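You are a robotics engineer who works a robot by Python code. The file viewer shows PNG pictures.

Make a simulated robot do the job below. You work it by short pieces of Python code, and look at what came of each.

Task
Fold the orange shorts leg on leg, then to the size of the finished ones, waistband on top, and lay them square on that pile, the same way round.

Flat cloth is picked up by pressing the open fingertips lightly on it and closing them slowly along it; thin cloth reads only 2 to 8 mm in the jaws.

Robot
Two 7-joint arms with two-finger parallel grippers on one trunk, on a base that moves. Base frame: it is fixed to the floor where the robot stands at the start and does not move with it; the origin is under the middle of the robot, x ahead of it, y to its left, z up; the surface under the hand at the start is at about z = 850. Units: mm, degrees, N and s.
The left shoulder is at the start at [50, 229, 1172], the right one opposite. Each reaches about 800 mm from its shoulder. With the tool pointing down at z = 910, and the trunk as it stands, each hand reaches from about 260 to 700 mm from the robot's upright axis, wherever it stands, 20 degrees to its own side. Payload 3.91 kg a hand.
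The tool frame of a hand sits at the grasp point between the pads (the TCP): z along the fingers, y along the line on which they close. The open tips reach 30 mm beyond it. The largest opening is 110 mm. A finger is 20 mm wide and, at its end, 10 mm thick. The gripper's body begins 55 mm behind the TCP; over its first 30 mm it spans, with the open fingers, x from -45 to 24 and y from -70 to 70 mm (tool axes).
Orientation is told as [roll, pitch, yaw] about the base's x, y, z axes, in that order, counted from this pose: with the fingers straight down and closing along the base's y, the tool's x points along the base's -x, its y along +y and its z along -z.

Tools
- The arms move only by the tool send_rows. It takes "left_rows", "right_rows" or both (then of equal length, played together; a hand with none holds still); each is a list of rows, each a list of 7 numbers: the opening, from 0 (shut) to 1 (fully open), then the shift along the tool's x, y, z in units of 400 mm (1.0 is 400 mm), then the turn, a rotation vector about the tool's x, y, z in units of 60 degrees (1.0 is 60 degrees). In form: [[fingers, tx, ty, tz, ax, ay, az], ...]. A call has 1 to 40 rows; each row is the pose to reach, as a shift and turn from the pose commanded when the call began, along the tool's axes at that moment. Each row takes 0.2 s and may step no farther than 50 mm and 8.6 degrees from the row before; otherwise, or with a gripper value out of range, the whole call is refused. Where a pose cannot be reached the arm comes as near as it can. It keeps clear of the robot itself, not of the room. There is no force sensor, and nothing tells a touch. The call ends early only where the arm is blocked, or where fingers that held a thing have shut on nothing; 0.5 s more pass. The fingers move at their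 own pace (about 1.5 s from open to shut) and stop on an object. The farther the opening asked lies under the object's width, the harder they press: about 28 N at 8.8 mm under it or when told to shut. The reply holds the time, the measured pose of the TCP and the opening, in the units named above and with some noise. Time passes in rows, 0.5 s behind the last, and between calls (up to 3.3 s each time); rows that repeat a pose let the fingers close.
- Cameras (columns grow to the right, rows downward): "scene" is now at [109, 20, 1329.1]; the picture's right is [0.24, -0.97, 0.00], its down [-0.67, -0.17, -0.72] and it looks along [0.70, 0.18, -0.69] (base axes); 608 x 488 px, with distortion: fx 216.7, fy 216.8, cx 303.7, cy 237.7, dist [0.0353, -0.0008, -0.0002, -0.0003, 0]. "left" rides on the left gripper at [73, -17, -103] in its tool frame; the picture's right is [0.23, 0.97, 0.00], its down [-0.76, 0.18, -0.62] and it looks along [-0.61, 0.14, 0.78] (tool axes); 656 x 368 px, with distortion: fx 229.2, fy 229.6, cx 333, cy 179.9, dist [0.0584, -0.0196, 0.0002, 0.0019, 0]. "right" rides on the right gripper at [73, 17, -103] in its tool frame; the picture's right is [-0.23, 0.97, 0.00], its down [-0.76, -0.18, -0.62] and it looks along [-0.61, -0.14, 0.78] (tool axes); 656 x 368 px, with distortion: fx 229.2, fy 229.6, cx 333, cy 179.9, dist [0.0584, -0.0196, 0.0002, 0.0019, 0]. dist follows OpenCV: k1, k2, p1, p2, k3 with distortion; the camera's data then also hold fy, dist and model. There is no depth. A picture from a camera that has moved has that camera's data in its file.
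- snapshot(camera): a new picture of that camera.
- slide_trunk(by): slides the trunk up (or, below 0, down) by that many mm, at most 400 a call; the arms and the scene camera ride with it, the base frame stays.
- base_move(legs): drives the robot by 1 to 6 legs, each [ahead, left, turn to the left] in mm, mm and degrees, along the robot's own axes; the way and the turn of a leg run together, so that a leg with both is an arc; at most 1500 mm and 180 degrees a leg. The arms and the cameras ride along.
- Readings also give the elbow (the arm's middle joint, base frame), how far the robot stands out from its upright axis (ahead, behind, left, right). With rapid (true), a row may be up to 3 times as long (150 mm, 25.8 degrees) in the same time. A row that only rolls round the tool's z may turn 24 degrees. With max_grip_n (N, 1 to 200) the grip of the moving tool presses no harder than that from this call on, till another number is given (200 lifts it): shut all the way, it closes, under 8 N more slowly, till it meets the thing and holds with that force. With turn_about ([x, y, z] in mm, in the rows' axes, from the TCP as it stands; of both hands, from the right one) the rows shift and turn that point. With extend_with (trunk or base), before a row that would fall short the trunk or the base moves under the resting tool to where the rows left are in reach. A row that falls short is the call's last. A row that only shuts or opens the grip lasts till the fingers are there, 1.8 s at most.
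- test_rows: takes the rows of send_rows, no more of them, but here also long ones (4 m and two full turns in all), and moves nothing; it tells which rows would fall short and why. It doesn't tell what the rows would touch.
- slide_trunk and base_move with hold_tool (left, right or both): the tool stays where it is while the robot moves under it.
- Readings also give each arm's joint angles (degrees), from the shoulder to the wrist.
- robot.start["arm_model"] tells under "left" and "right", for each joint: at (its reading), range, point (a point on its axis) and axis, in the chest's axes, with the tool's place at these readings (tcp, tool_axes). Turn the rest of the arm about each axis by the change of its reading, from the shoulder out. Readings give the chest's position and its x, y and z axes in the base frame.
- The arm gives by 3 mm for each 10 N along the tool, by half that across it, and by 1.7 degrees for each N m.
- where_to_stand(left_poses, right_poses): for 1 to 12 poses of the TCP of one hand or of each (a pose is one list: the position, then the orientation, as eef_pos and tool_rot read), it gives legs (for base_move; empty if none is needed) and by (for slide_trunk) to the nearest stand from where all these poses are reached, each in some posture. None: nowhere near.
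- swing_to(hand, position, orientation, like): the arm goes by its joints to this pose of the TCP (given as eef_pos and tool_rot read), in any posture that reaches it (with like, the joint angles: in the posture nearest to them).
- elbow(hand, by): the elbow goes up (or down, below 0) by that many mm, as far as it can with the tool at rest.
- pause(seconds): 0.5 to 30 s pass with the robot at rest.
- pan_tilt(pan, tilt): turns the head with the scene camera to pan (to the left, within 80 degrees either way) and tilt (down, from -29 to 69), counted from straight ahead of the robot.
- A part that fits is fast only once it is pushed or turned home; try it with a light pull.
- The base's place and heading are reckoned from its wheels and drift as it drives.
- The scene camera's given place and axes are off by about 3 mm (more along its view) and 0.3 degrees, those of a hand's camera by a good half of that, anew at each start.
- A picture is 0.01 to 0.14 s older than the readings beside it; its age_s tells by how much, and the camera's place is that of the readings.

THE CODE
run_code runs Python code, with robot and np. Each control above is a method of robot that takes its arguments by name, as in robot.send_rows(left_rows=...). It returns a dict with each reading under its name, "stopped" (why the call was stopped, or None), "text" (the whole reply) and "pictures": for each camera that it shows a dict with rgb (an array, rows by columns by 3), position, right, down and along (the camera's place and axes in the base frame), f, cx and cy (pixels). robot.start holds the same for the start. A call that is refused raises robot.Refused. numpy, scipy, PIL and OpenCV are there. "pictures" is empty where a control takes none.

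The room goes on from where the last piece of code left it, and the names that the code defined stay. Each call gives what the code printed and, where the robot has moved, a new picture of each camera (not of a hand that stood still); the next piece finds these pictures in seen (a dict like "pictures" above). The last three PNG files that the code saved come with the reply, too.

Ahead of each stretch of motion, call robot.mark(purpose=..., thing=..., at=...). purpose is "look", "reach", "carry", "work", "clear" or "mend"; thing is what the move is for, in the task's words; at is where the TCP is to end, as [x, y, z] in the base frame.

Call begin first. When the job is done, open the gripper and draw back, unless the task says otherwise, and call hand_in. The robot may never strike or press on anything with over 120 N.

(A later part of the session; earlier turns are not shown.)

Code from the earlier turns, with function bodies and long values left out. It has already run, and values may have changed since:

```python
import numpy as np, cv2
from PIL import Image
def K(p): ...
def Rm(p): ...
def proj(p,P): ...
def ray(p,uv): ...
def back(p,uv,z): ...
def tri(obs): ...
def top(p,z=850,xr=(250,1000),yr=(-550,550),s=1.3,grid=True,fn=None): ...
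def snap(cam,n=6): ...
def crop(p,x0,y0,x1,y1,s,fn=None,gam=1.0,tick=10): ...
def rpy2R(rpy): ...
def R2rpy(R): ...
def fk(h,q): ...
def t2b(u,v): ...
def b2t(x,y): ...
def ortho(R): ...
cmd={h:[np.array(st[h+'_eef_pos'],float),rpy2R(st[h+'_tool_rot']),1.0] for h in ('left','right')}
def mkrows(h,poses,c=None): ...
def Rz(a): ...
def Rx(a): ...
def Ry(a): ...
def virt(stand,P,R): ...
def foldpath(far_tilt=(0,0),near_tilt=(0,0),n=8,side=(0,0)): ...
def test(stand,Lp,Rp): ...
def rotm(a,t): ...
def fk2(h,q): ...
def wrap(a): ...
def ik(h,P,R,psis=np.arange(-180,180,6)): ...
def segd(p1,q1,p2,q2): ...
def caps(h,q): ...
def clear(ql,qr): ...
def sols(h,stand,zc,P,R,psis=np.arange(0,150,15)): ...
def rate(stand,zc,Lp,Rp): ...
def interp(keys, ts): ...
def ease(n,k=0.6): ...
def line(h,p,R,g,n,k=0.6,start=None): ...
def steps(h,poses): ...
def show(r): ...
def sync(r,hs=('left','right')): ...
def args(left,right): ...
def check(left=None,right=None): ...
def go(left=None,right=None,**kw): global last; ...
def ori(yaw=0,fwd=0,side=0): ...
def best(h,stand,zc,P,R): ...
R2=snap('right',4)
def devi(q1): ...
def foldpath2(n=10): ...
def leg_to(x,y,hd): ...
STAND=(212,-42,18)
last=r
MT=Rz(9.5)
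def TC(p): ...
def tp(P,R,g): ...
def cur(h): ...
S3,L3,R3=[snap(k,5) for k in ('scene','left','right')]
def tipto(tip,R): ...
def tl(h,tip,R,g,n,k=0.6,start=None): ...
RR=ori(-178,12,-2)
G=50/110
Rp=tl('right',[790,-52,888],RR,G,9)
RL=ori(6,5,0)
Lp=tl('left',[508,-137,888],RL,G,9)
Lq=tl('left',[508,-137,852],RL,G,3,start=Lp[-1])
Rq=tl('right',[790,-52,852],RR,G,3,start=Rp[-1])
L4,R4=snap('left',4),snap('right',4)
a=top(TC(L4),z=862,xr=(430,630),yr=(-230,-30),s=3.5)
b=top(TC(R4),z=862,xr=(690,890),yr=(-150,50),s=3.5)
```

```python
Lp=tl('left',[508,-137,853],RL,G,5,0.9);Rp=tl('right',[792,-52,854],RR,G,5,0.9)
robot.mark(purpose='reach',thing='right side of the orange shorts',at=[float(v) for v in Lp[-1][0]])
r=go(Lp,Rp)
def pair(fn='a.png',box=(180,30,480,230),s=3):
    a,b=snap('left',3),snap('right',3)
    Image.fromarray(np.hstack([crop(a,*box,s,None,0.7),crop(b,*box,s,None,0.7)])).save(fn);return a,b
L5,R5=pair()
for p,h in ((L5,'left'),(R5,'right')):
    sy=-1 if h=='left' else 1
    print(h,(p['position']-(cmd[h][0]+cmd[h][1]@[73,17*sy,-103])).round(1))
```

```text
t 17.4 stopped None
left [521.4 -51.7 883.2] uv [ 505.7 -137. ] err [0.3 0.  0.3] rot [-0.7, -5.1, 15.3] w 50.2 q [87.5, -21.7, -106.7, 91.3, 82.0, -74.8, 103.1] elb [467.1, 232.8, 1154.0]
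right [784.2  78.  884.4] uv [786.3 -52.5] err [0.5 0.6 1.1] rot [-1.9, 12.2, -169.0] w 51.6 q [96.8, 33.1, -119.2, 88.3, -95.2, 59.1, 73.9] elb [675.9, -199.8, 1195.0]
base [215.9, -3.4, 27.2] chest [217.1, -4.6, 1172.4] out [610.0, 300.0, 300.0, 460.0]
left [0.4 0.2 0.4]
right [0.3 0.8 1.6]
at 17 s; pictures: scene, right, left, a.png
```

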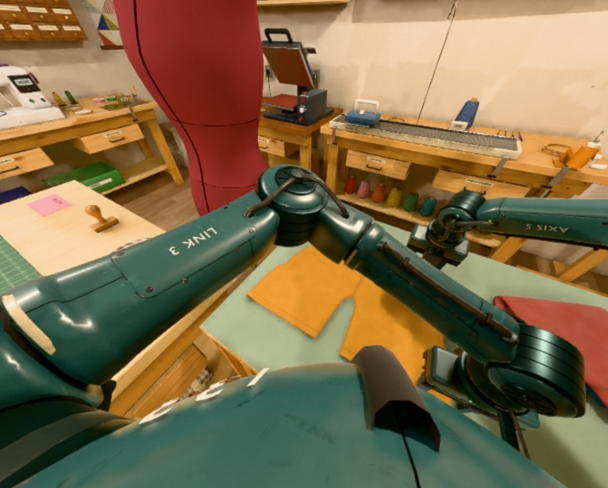

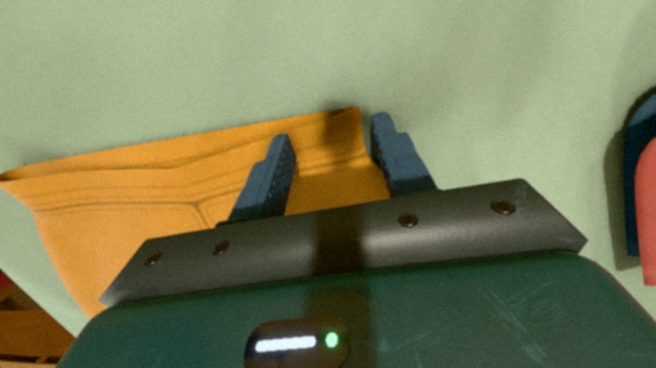

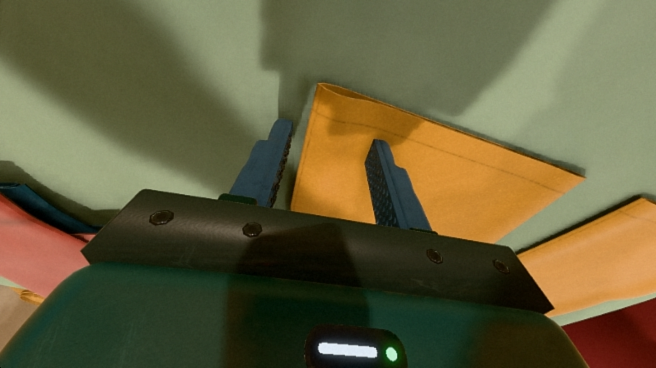

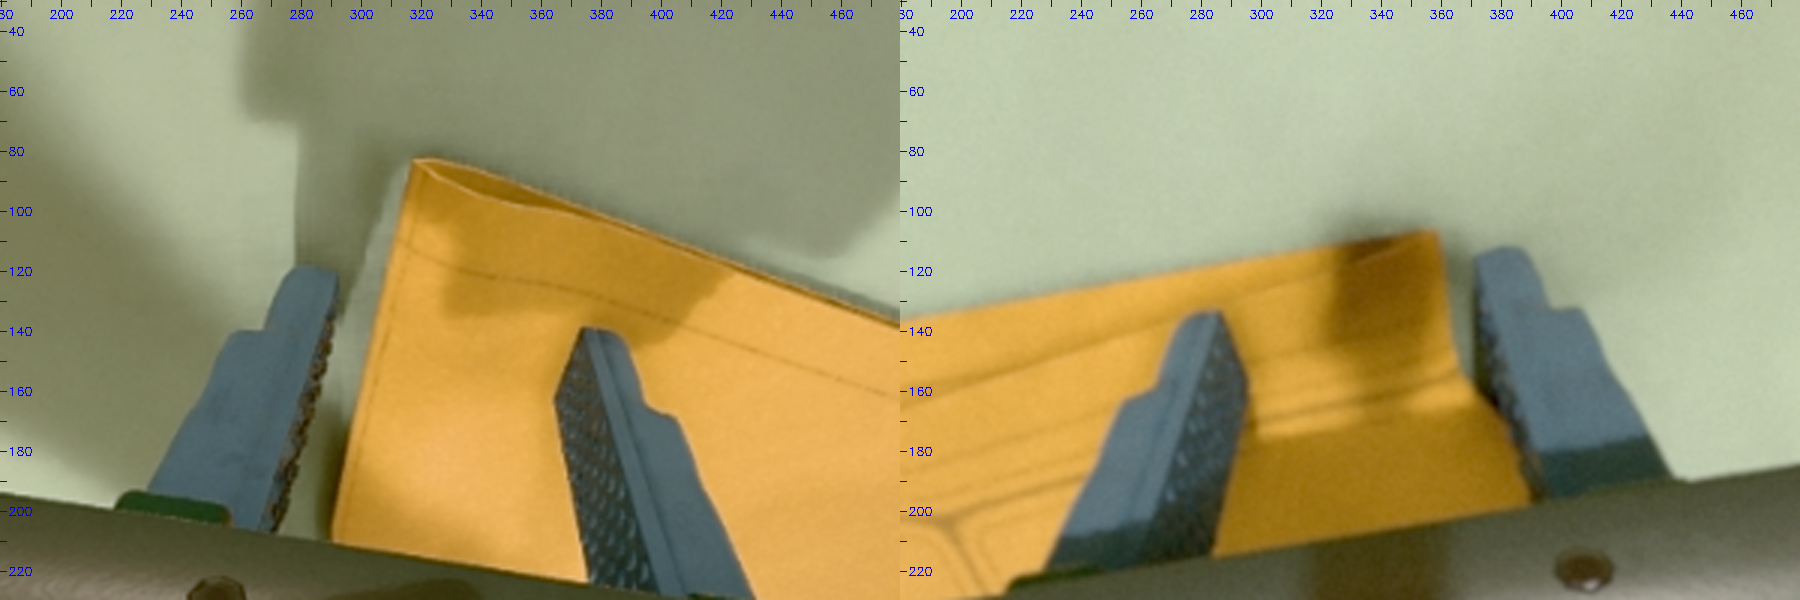

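```python
a=crop(L4,520,120,580,180,10,None,0.8,5);b=crop(L5,550,145,610,205,10,None,0.8,5)
Image.fromarray(np.hstack([a,b])).save('a.png')
for n,o in {'hem in':[(L5,(585,177)),(L4,(552,147.5))],'hem out':[(L5,(317,83)),(L4,(323.5,62))],'seam':[(R5,(196,203)),(R4,(216,181))]}.items():
    X,e=tri(o);print(n,(MT.T@X).round(1),np.round(e,1))
```

```text
hem in [477.8  37.3 851.7] [0.1 0.1]
hem out [ 473.3 -157.5  859.2] [0.5 0.5]
seam [761.7  67.2 853.7] [0.4 0.4]
at 17 s; pictures: a.png
```

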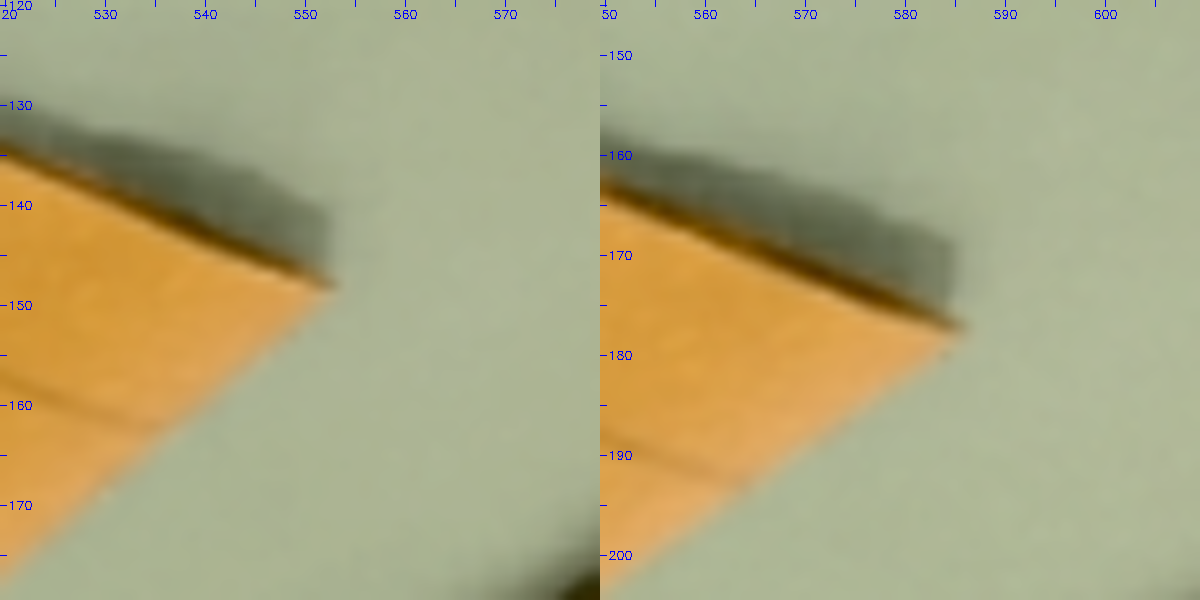

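```python
Lp=tl('left',[508,-137,849.5],RL,G,1)
r=go(Lp)
def dev():
    o={}
    for h in ('left','right'):
        p=snap(h,3);sy=-1 if h=='left' else 1
        o[h]=p;print(h,'dev',(p['position']-(cmd[h][0]+cmd[h][1]@[73,17*sy,-103])).round(1))
    return o
o=dev();crop(o['left'],180,30,480,230,4,'a.png',0.7)
```

```text
t 17.9 stopped None
left [521.3 -52.  881.3] uv [ 505.6 -137.3] err [ 0.2 -0.3  1.9] rot [-0.6, -5.2, 15.3] w 50.2 q [87.3, -21.8, -107.0, 91.1, 81.7, -74.6, 103.2] elb [467.1, 232.0, 1152.9]
right [784.   77.8 884.4] uv [786.1 -52.7] err [0.3 0.4 1.1] rot [-2.0, 12.2, -169.0] w 51.6 q [96.8, 33.2, -119.2, 88.3, -95.3, 59.1, 73.9] elb [676.1, -200.9, 1195.1]
base [215.9, -3.4, 27.2] chest [217.0, -4.6, 1172.5] out [610.0, 300.0, 300.0, 460.0]
left dev [ 0.2 -0.1  1.7]
right dev [0.2 0.5 1.6]
at 18 s; pictures: scene, a.png
```

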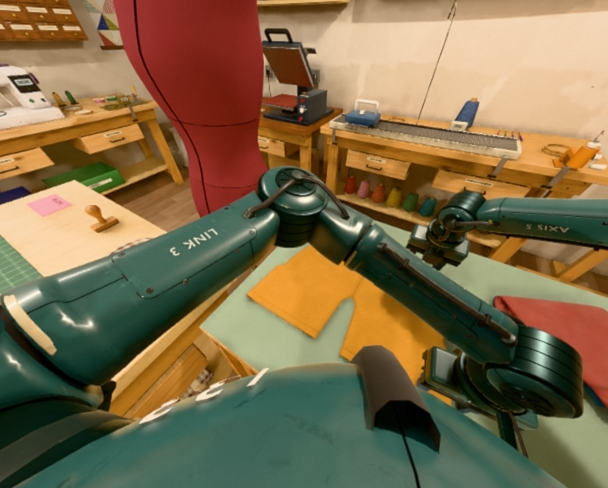

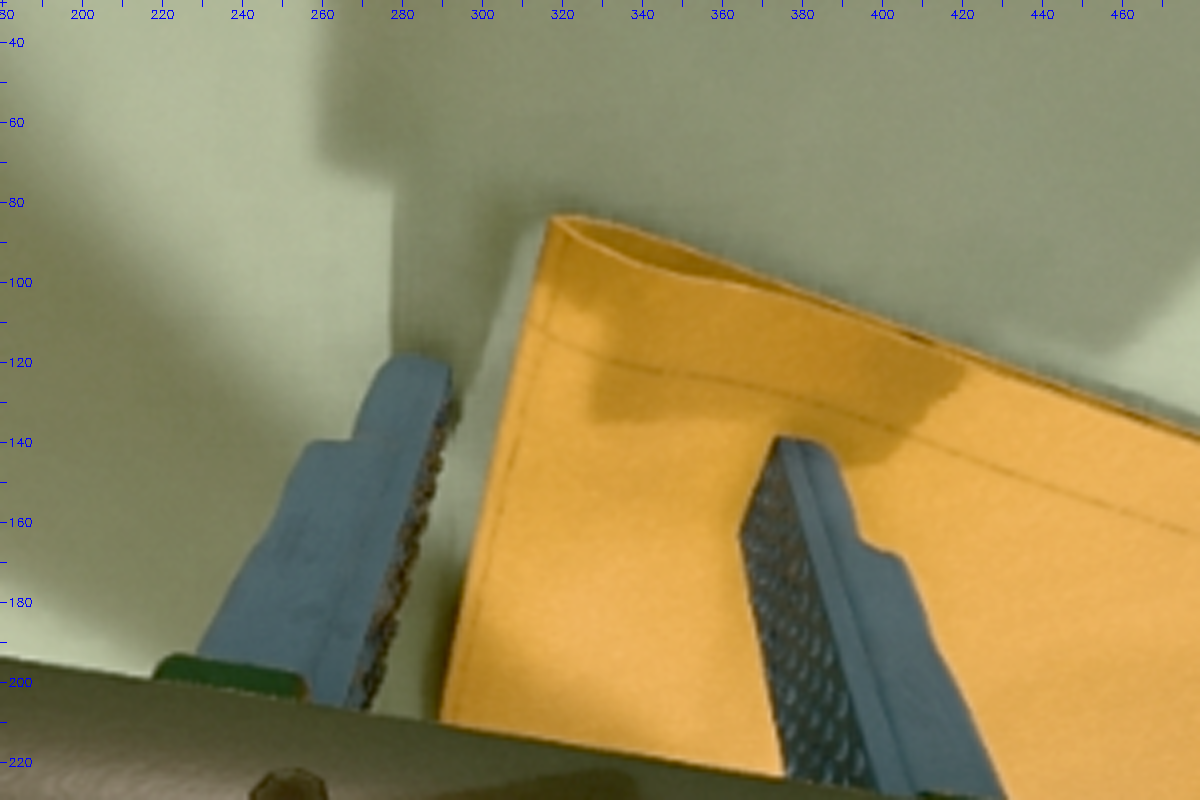

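```python
def pinch(h,toward,ws,frac=1.0,dz=0):
    p,Rr,g=cmd[h];y=Rr[:,1]*np.sign(Rr[:,1]@(MT@np.asarray(toward,float)));w0=g*110;out=[]
    for w in ws:
        out.append((p+y*frac*(w0-max(w,4))/2+[0,0,dz*(w0-w)/w0],Rr,w/110))
    return out
ws=[45,40,35,30,25,20,15,10,0,0,0]
Lp=pinch('left',[0,1,0],ws);Rp=pinch('right',[0,1,0],ws)
robot.mark(purpose='work',thing='pinch the right side of the orange shorts',at=[float(v) for v in Lp[-1][0]])
r=go(Lp,Rp)
L6,R6=pair()
```

```text
t 20.2 stopped None
left [515.8 -30.7 880.8] uv [ 503.7 -115.4] err [ 0.9 -1.2  1.6] rot [-0.7, -5.3, 15.7] w 4.1 q [87.9, -17.9, -107.3, 95.9, 80.6, -74.2, 104.6] elb [466.0, 253.1, 1156.1]
right [779.2  99.3 885.4] uv [784.9 -30.7] err [ 0.  -0.6  1.4] rot [-1.6, 12.1, -168.8] w 5.1 q [96.1, 29.6, -118.1, 85.8, -94.5, 60.2, 74.7] elb [676.2, -180.9, 1192.9]
base [215.9, -3.5, 27.2] chest [217.0, -4.8, 1172.4] out [610.0, 300.0, 300.0, 440.0]
at 20 s; pictures: scene, right, left, a.png
```

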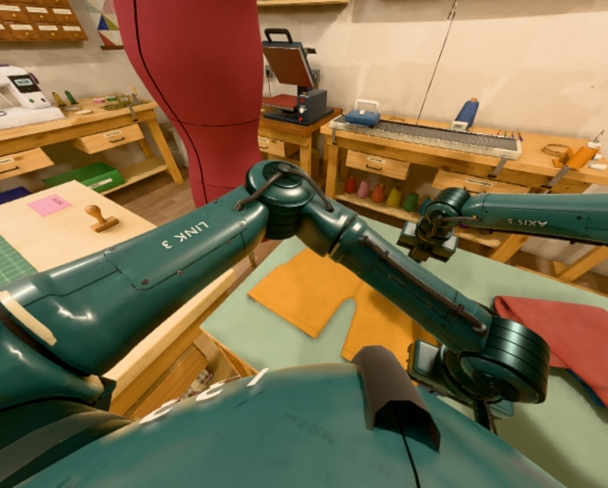

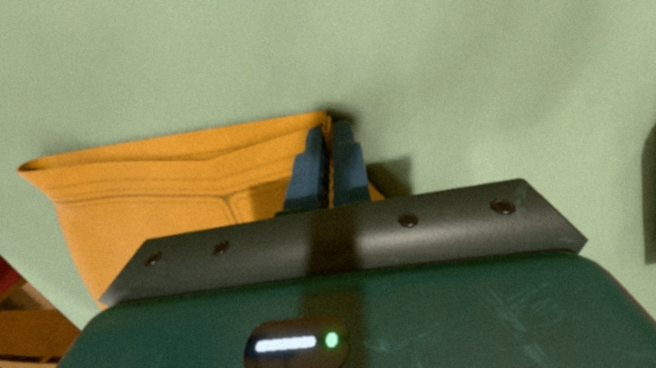

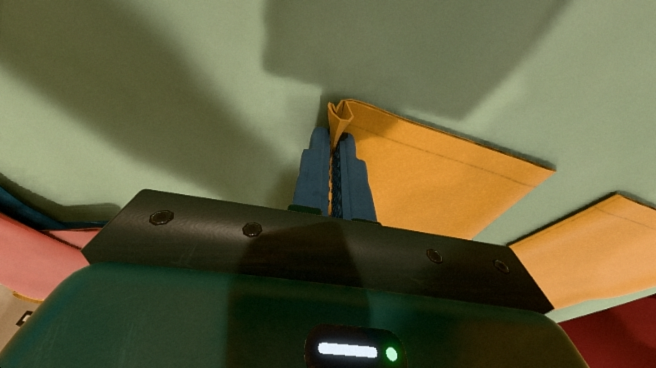

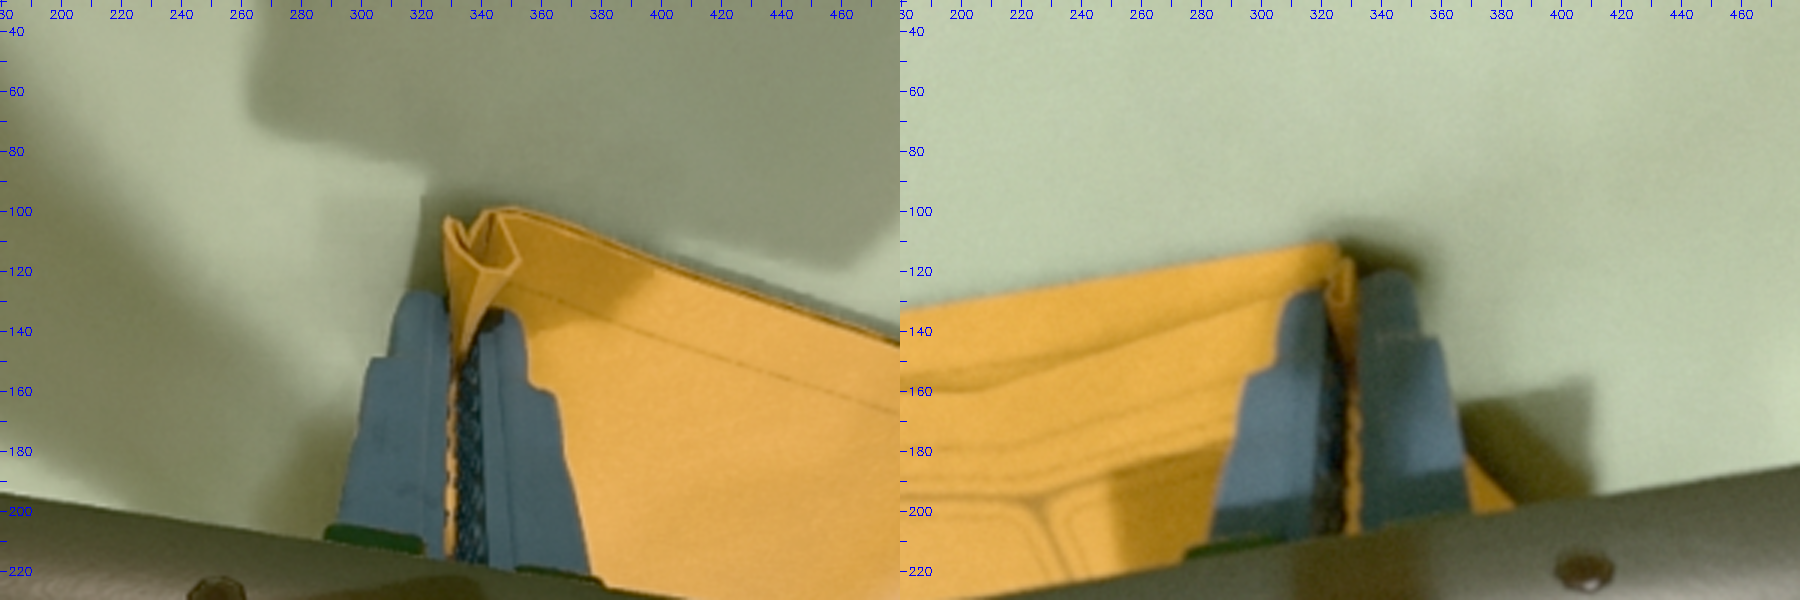

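```python
def tipof(h):
    p,Rr,g=cur(h);return p+30*Rr[:,2]
tL,tR=tipof('left'),tipof('right');print(tL,tR)
def arc(s,p=1.35):
    th=np.pi*s;c,sn=-np.cos(th),np.sin(th);k=(abs(c)**p+abs(sn)**p)**(-1/p);return c*k,sn*k
def fold1(s):
    x,z=arc(s);f=(x+1)/2
    Rl=ori(6-12*f,5,12*f);Rr=ori(-178-4*f,12+8*f,-2+6*f)
    a=[tL[0],tL[1]+(238-tL[1])*f,tL[2]+z*140+14*f];b=[tR[0],tR[1]+(157-tR[1])*f,tR[2]+z*78+12*f]
    return tp(tipto(a,Rl),Rl,0),tp(tipto(b,Rr),Rr,0)
ss=np.linspace(0,1,401);pp=np.array([fold1(s)[0][0] for s in ss]);cl=np.r_[0,np.cumsum(np.linalg.norm(np.diff(pp,axis=0),axis=1))];print(cl[-1])
def sfor(fr): return np.interp(fr*cl[-1],cl,ss)
S_a=sfor(0.84*ease(18,0.55))
Lp=[fold1(s)[0] for s in S_a];Rp=[fold1(s)[1] for s in S_a]
print((MT.T@Lp[-1][0]).round(0),(MT.T@Rp[-1][0]).round(0))
r=check(Lp+[fold1(1)[0]],Rp+[fold1(1)[1]])
```

```text
[ 505.60499388 -114.12599641  849.29046412] [791.21485224 -29.0221891  854.6354128 ]
468.1822123158077
[503. 199. 951.] [781. 135. 927.]
left 19 max step [74.1  2. ]
right 19 max step [40.1  1.3]
every row is in reach
at 20 s; pictures: scene
```

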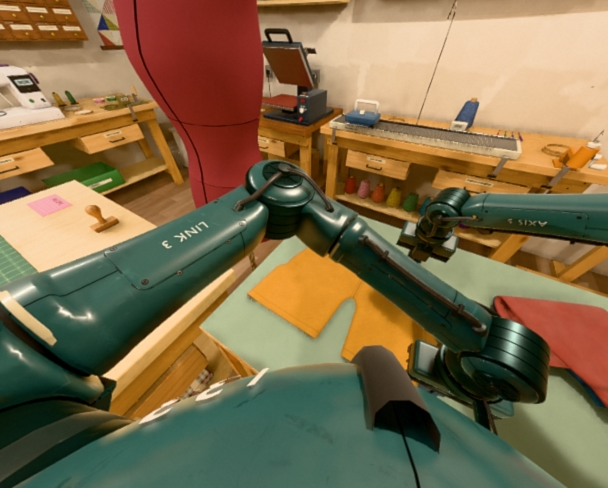

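```python
print(steps('left',Lp),steps('right',Rp))
robot.mark(purpose='work',thing='fold the orange shorts leg on leg',at=[float(v) for v in fold1(1)[0][0]])
r=go(Lp,Rp)
S7,L7,R7=[snap(k,4) for k in ('scene','left','right')]
crop(S7,200,160,460,400,4,'a.png',0.8)
Image.fromarray(np.vstack([crop(L7,0,0,656,240,2,None,0.7,20),crop(R7,0,0,656,240,2,None,0.7,20)])).save('b.png')
```

```text
[28.6  1.2] [15.4  0.8]
t 24.3 stopped None
left [464.  279.8 951.5] uv [503.8 199.4] err [0.8 0.2 0. ] rot [-10.0, -5.6, 5.9] w 4.1 q [90.1, 52.4, -97.6, 128.6, 86.6, -72.8, 54.4] elb [232.0, 523.0, 1170.2]
right [748.6 262.3 927.6] uv [781.6 135.1] err [ 0.2 -0.1  0.4] rot [3.0, 19.1, -171.1] w 5.1 q [95.0, -1.5, -114.2, 57.6, -92.5, 71.2, 80.5] elb [629.2, -19.9, 1191.1]
base [215.9, -3.4, 27.2] chest [217.4, -4.6, 1172.3] out [650.0, 300.0, 520.0, 300.0]
at 24 s; pictures: scene, right, left, a.png, b.png
```

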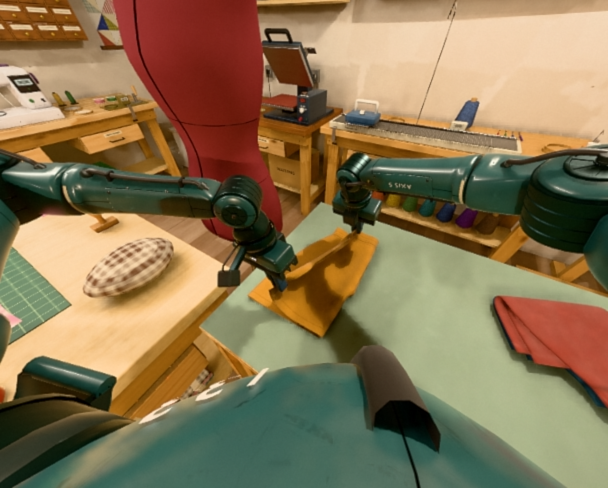

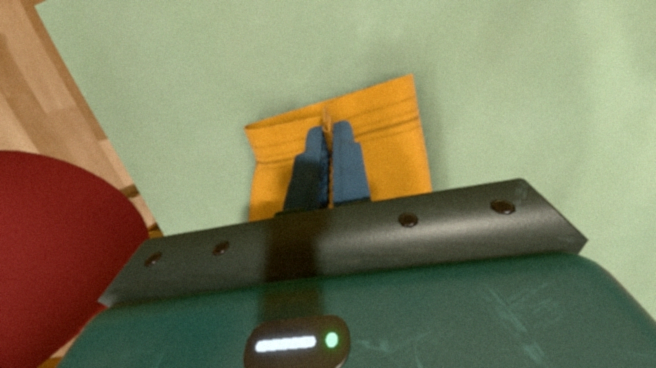

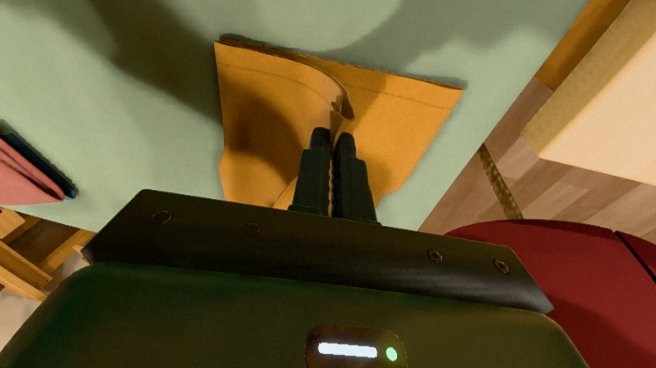

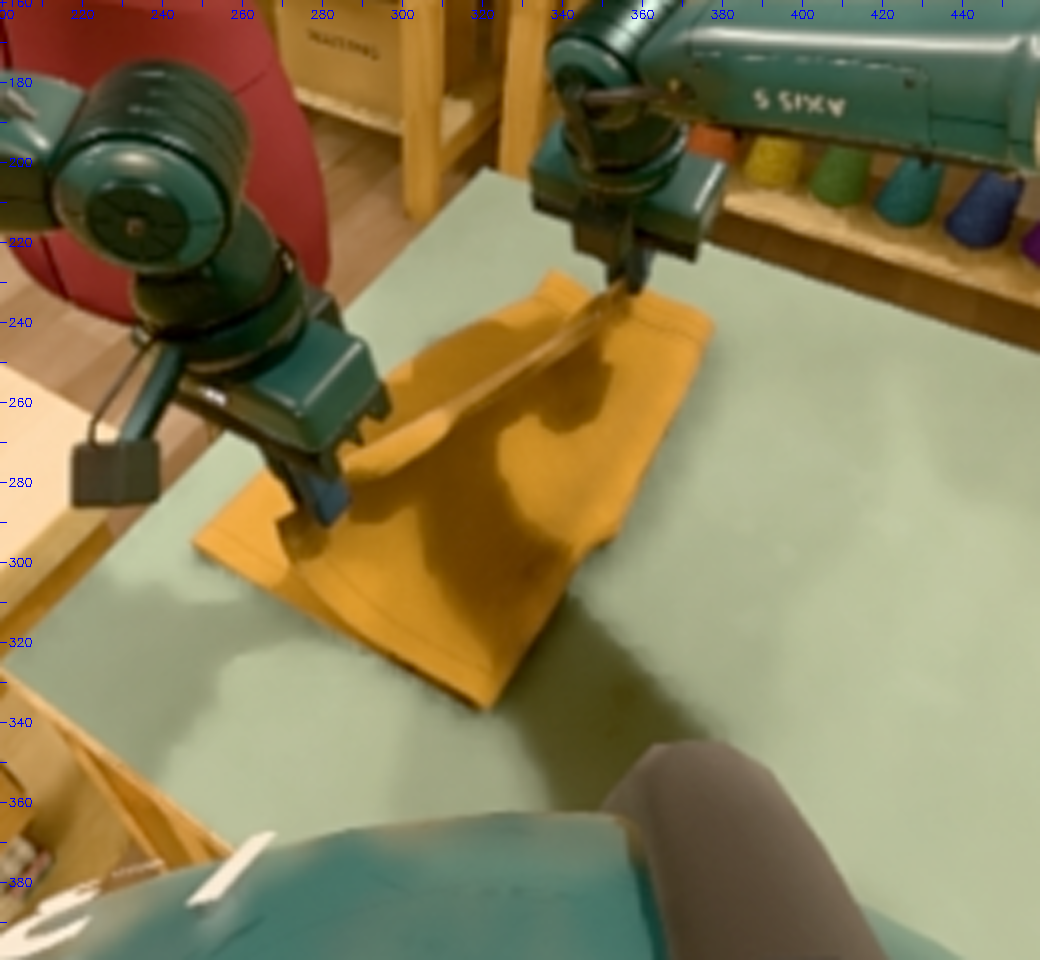

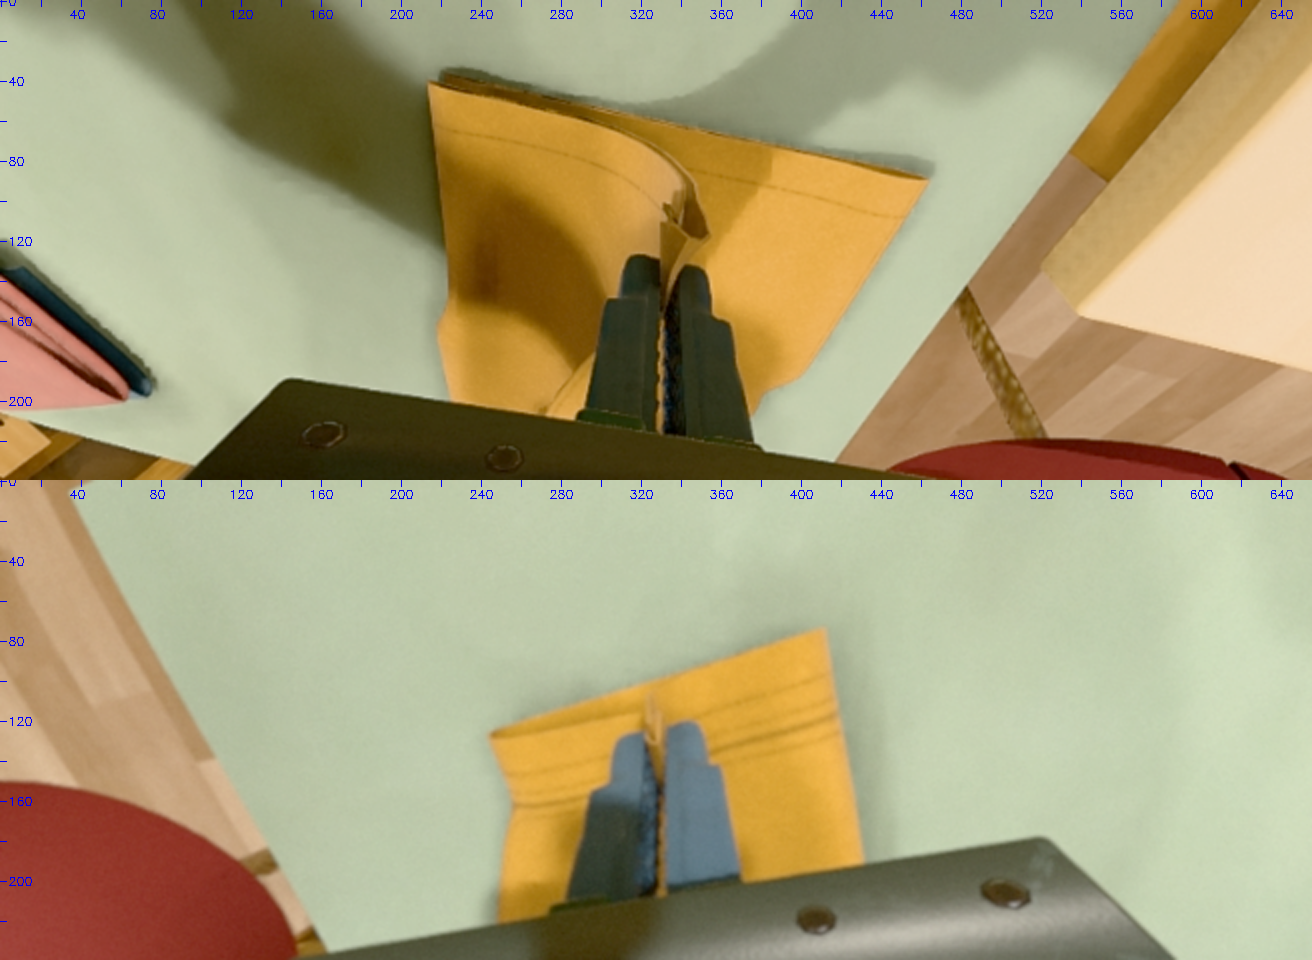

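```python
def bt(p,uv,z): return back(TC(p),uv,z).round(1)
print('L base outer',bt(L7,[(463,89)],858),'base inner',bt(L7,[(219,37)],853),'top inner',bt(L7,[(213.5,40)],860))
print('R base outer',bt(R7,[(244,126.5)],861),'spine',bt(R7,[(412,74)],860))
a=top(TC(L7),z=856,xr=(430,650),yr=(40,320),s=3);b=top(TC(R7),z=860,xr=(650,870),yr=(20,260),s=3)
Image.fromarray(np.hstack([a,b])).save('a.png')
```

```text
L base outer [[477.5 276.5 858. ]] base inner [[481.4  82.  853. ]] top inner [[482.3  81.4 860. ]]
R base outer [[814.8 203.9 861. ]] spine [[820.   68.1 860. ]]
at 24 s; pictures: a.png
```

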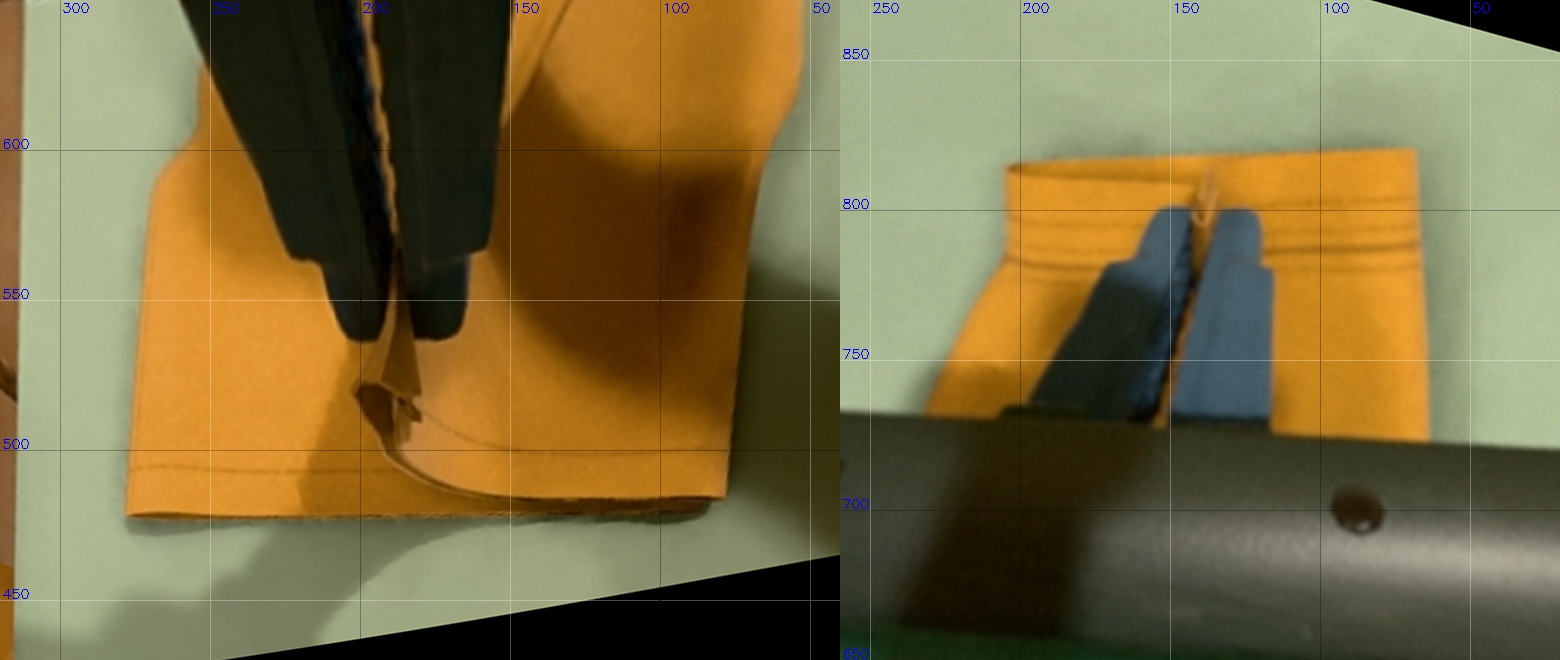

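```python
RL=ori(-5,5,12);RR=ori(-181,20,4)
Lp=tl('left',[509.5,231,863],RL,0,5,0.6);Rp=tl('right',[792,158.5,867],RR,0,5,0.6)
# bow the last stretch slightly outward, as the arc runs
for i in range(4):
    b=np.sin(np.pi*(i+1)/5)
    Lp[i]=(Lp[i][0]+MT@[0,2.5*b,2*b],Lp[i][1],0);Rp[i]=(Rp[i][0]+MT@[0,1.5*b,1*b],Rp[i][1],0)
robot.mark(purpose='work',thing='fold the orange shorts leg on leg',at=[float(v) for v in Lp[-1][0]])
r=go(Lp,Rp)
S8=snap('scene',4);crop(S8,200,160,460,400,4,'b.png',0.8)
L8,R8=pair()
```

```text
t 25.9 stopped None
left [460.7 317.5 892.1] uv [506.8 237.1] err [-0.1 -0.1 -0.1] rot [-11.6, -6.2, 5.6] w 4.1 q [84.1, 57.5, -102.9, 123.5, 81.2, -64.4, 44.3] elb [202.9, 527.9, 1149.0]
right [745.1 287.5 896.1] uv [782.3 160.6] err [0.6 0.2 1. ] rot [3.7, 19.8, -170.4] w 5.1 q [89.7, -8.5, -115.2, 46.4, -93.5, 69.7, 77.4] elb [606.9, 10.0, 1162.1]
base [215.9, -3.4, 27.2] chest [217.2, -4.7, 1172.3] out [650.0, 300.0, 540.0, 300.0]
at 26 s; pictures: scene, right, left, b.png, a.png
```

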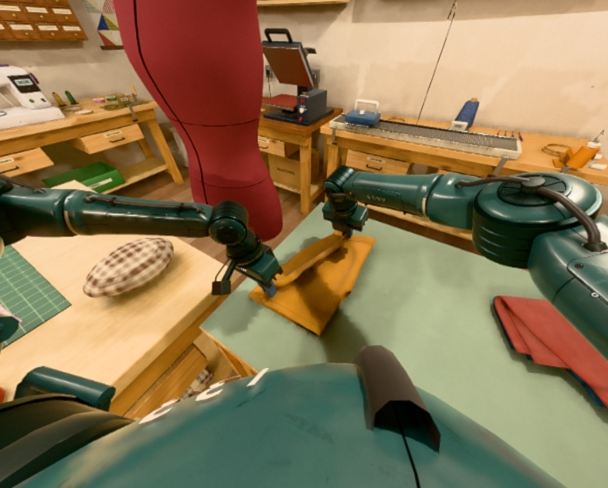

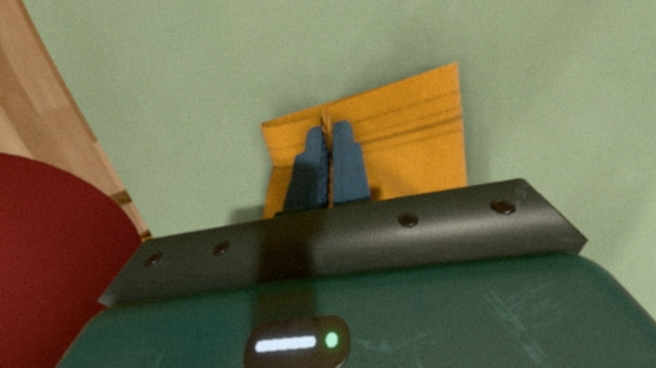

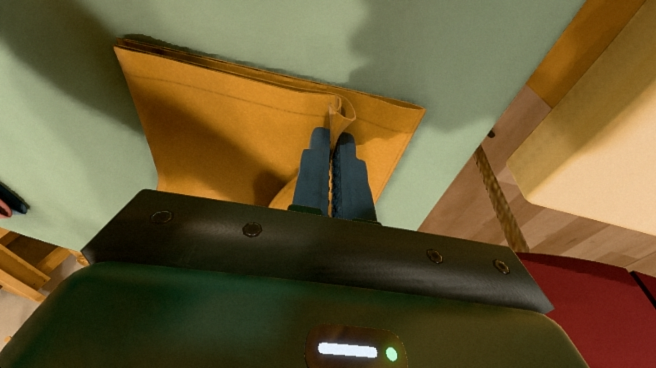

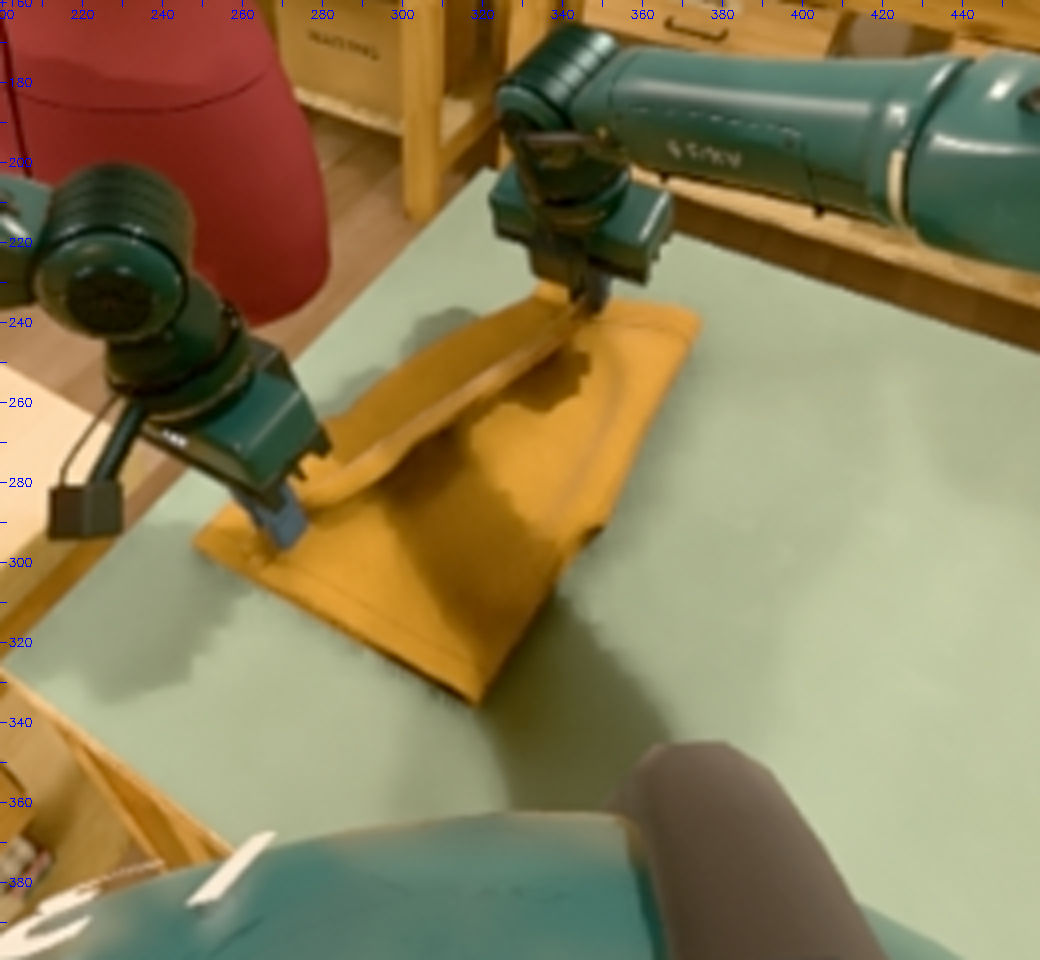

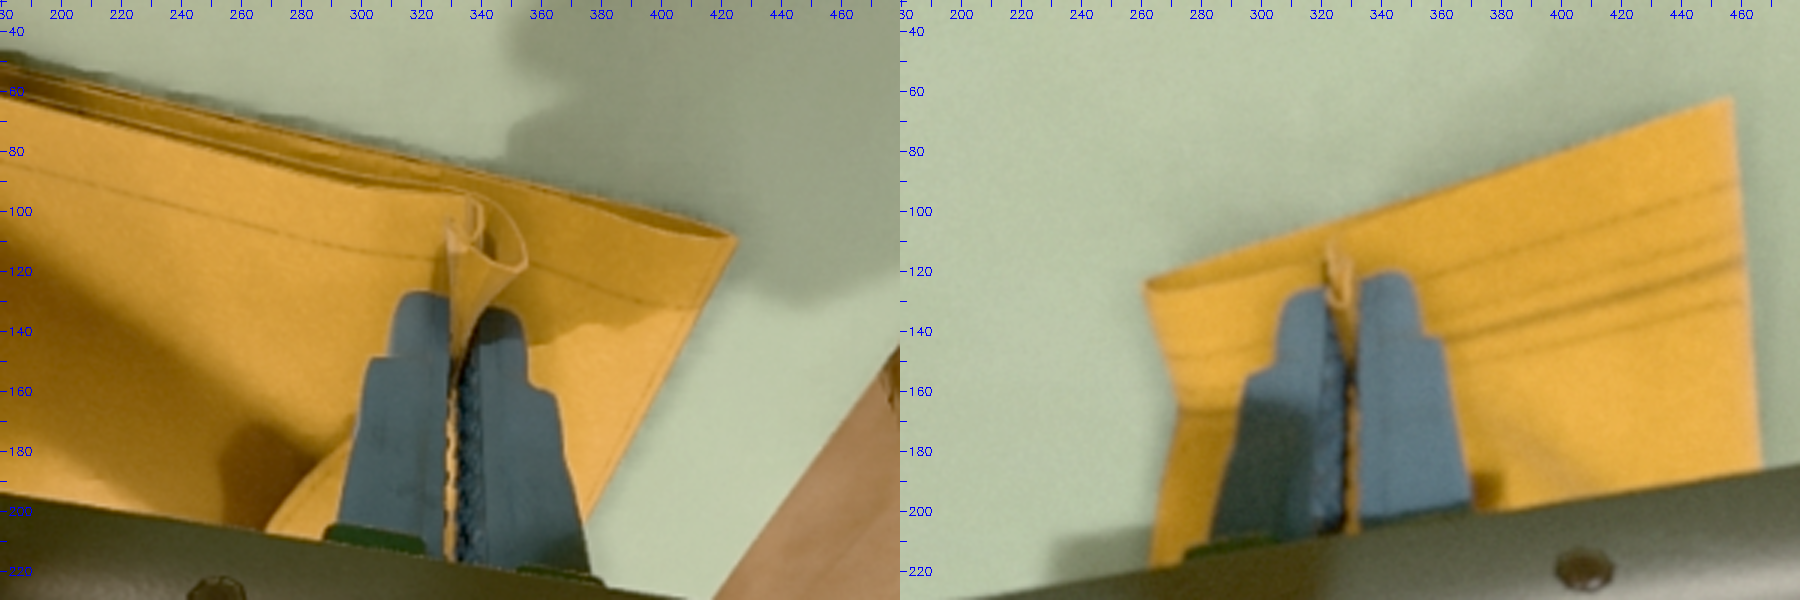

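```python
print('spine',bt(R8,[(457,62)],860),'outer',bt(R8,[(261.5,124)],861),'L',bt(L8,[(425,109)],858),bt(L8,[(113,46)],860))
def unpinch(h,toward,ws,rise=2,frac=1.0):
    p,Rr,g=cmd[h];y=Rr[:,1]*np.sign(Rr[:,1]@(MT@np.asarray(toward,float)));out=[]
    for w in ws:
        d=(w-4)/2;out.append((p+np.array([y[0],y[1],0])*d*frac+[0,0,abs(y[2])*d+rise*w/ws[-1]],Rr,w/110))
    return out
ws=[14,24,36,48,58]
Lp=unpinch('left',[0,1,0],ws,2);Rp=unpinch('right',[0,1,0],ws,3)
r=check(Lp,Rp)
robot.mark(purpose='clear',thing='orange shorts',at=[float(v) for v in Lp[-1][0]])
if 'every row' in r['text']:
    r=go(Lp,Rp)
    S9=snap('scene',4);crop(S9,200,160,460,400,4,'b.png',0.8)
    L9,R9=pair()
```

```text
spine [[820.4  76.  860. ]] outer [[814.2 203.8 861. ]] L [[477.2 277.2 858. ]] [[483.5  87.6 860. ]]
left 5 max step [6.1 0. ]
right 5 max step [6.1 0. ]
every row is in reach
t 27.3 stopped None
left [458.9 344.5 899.9] uv [509.5 264. ] err [0.2 0.5 0.3] rot [-11.6, -6.2, 5.7] w 57.8 q [84.9, 61.2, -101.8, 121.7, 84.5, -65.4, 38.1] elb [183.9, 531.2, 1152.9]
right [740.4 313.8 900.2] uv [782.  187.3] err [-0.1 -0.1  0.4] rot [3.9, 19.7, -170.0] w 57.5 q [87.2, -15.7, -114.1, 33.7, -92.2, 71.2, 71.5] elb [580.1, 39.0, 1150.0]
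base [215.9, -3.4, 27.2] chest [217.3, -4.4, 1172.3] out [660.0, 300.0, 560.0, 300.0]
at 27 s; pictures: scene, right, left, b.png, a.png
```

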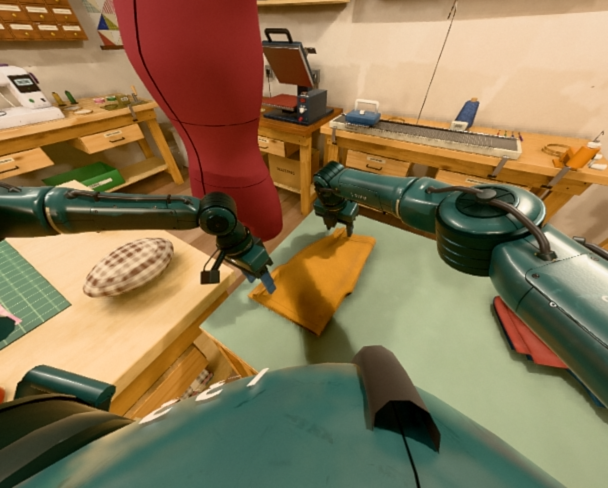

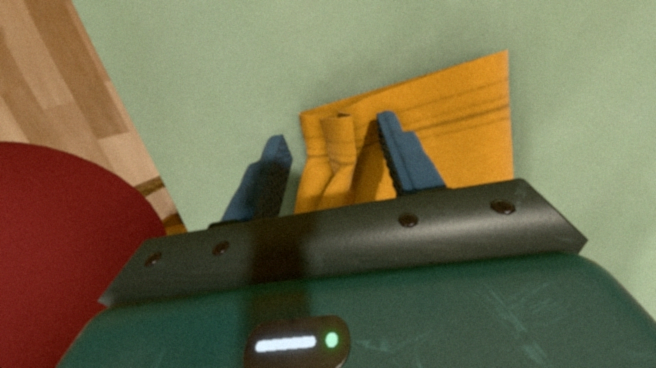

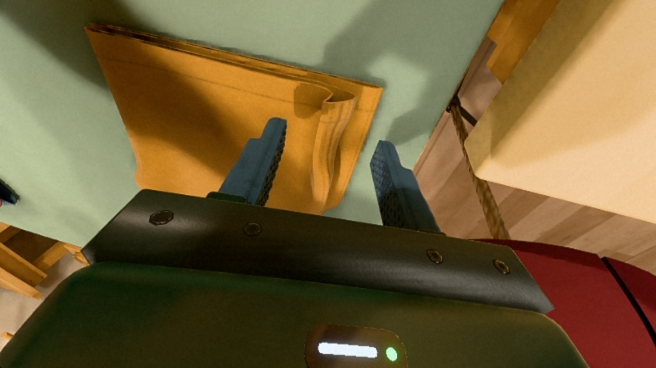

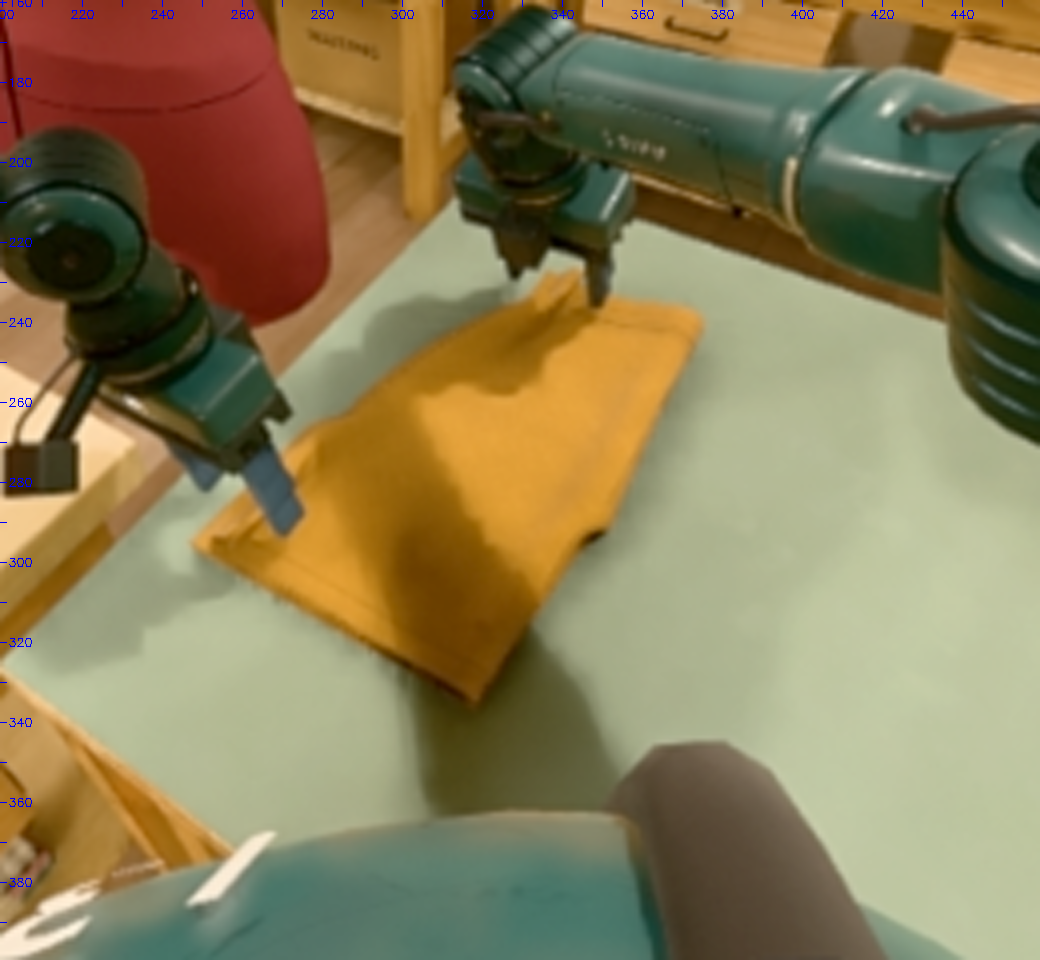

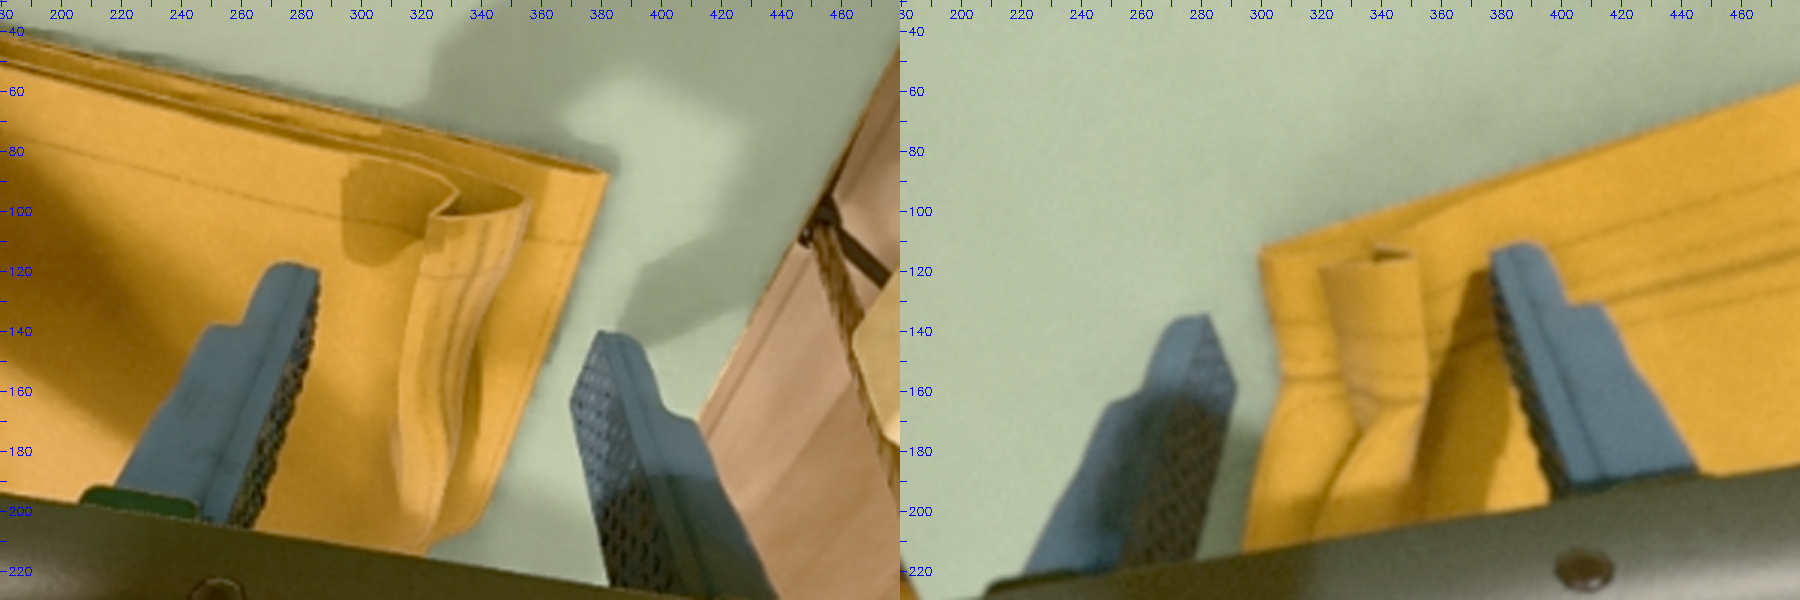

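```python
L9,R9=pair('a.png',(240,50,420,230),5)
a=top(TC(L9),z=864,xr=(450,620),yr=(180,320),s=5);b=top(TC(R9),z=868,xr=(700,870),yr=(120,260),s=5)
Image.fromarray(np.hstack([a,b])).save('b.png')
print(tipof('left'),tipof('right'))
```

```text
[511.8442504  257.35212897 870.39164064] [792.44279723 185.44136945 871.72236551]
at 27 s; pictures: a.png, b.png
```

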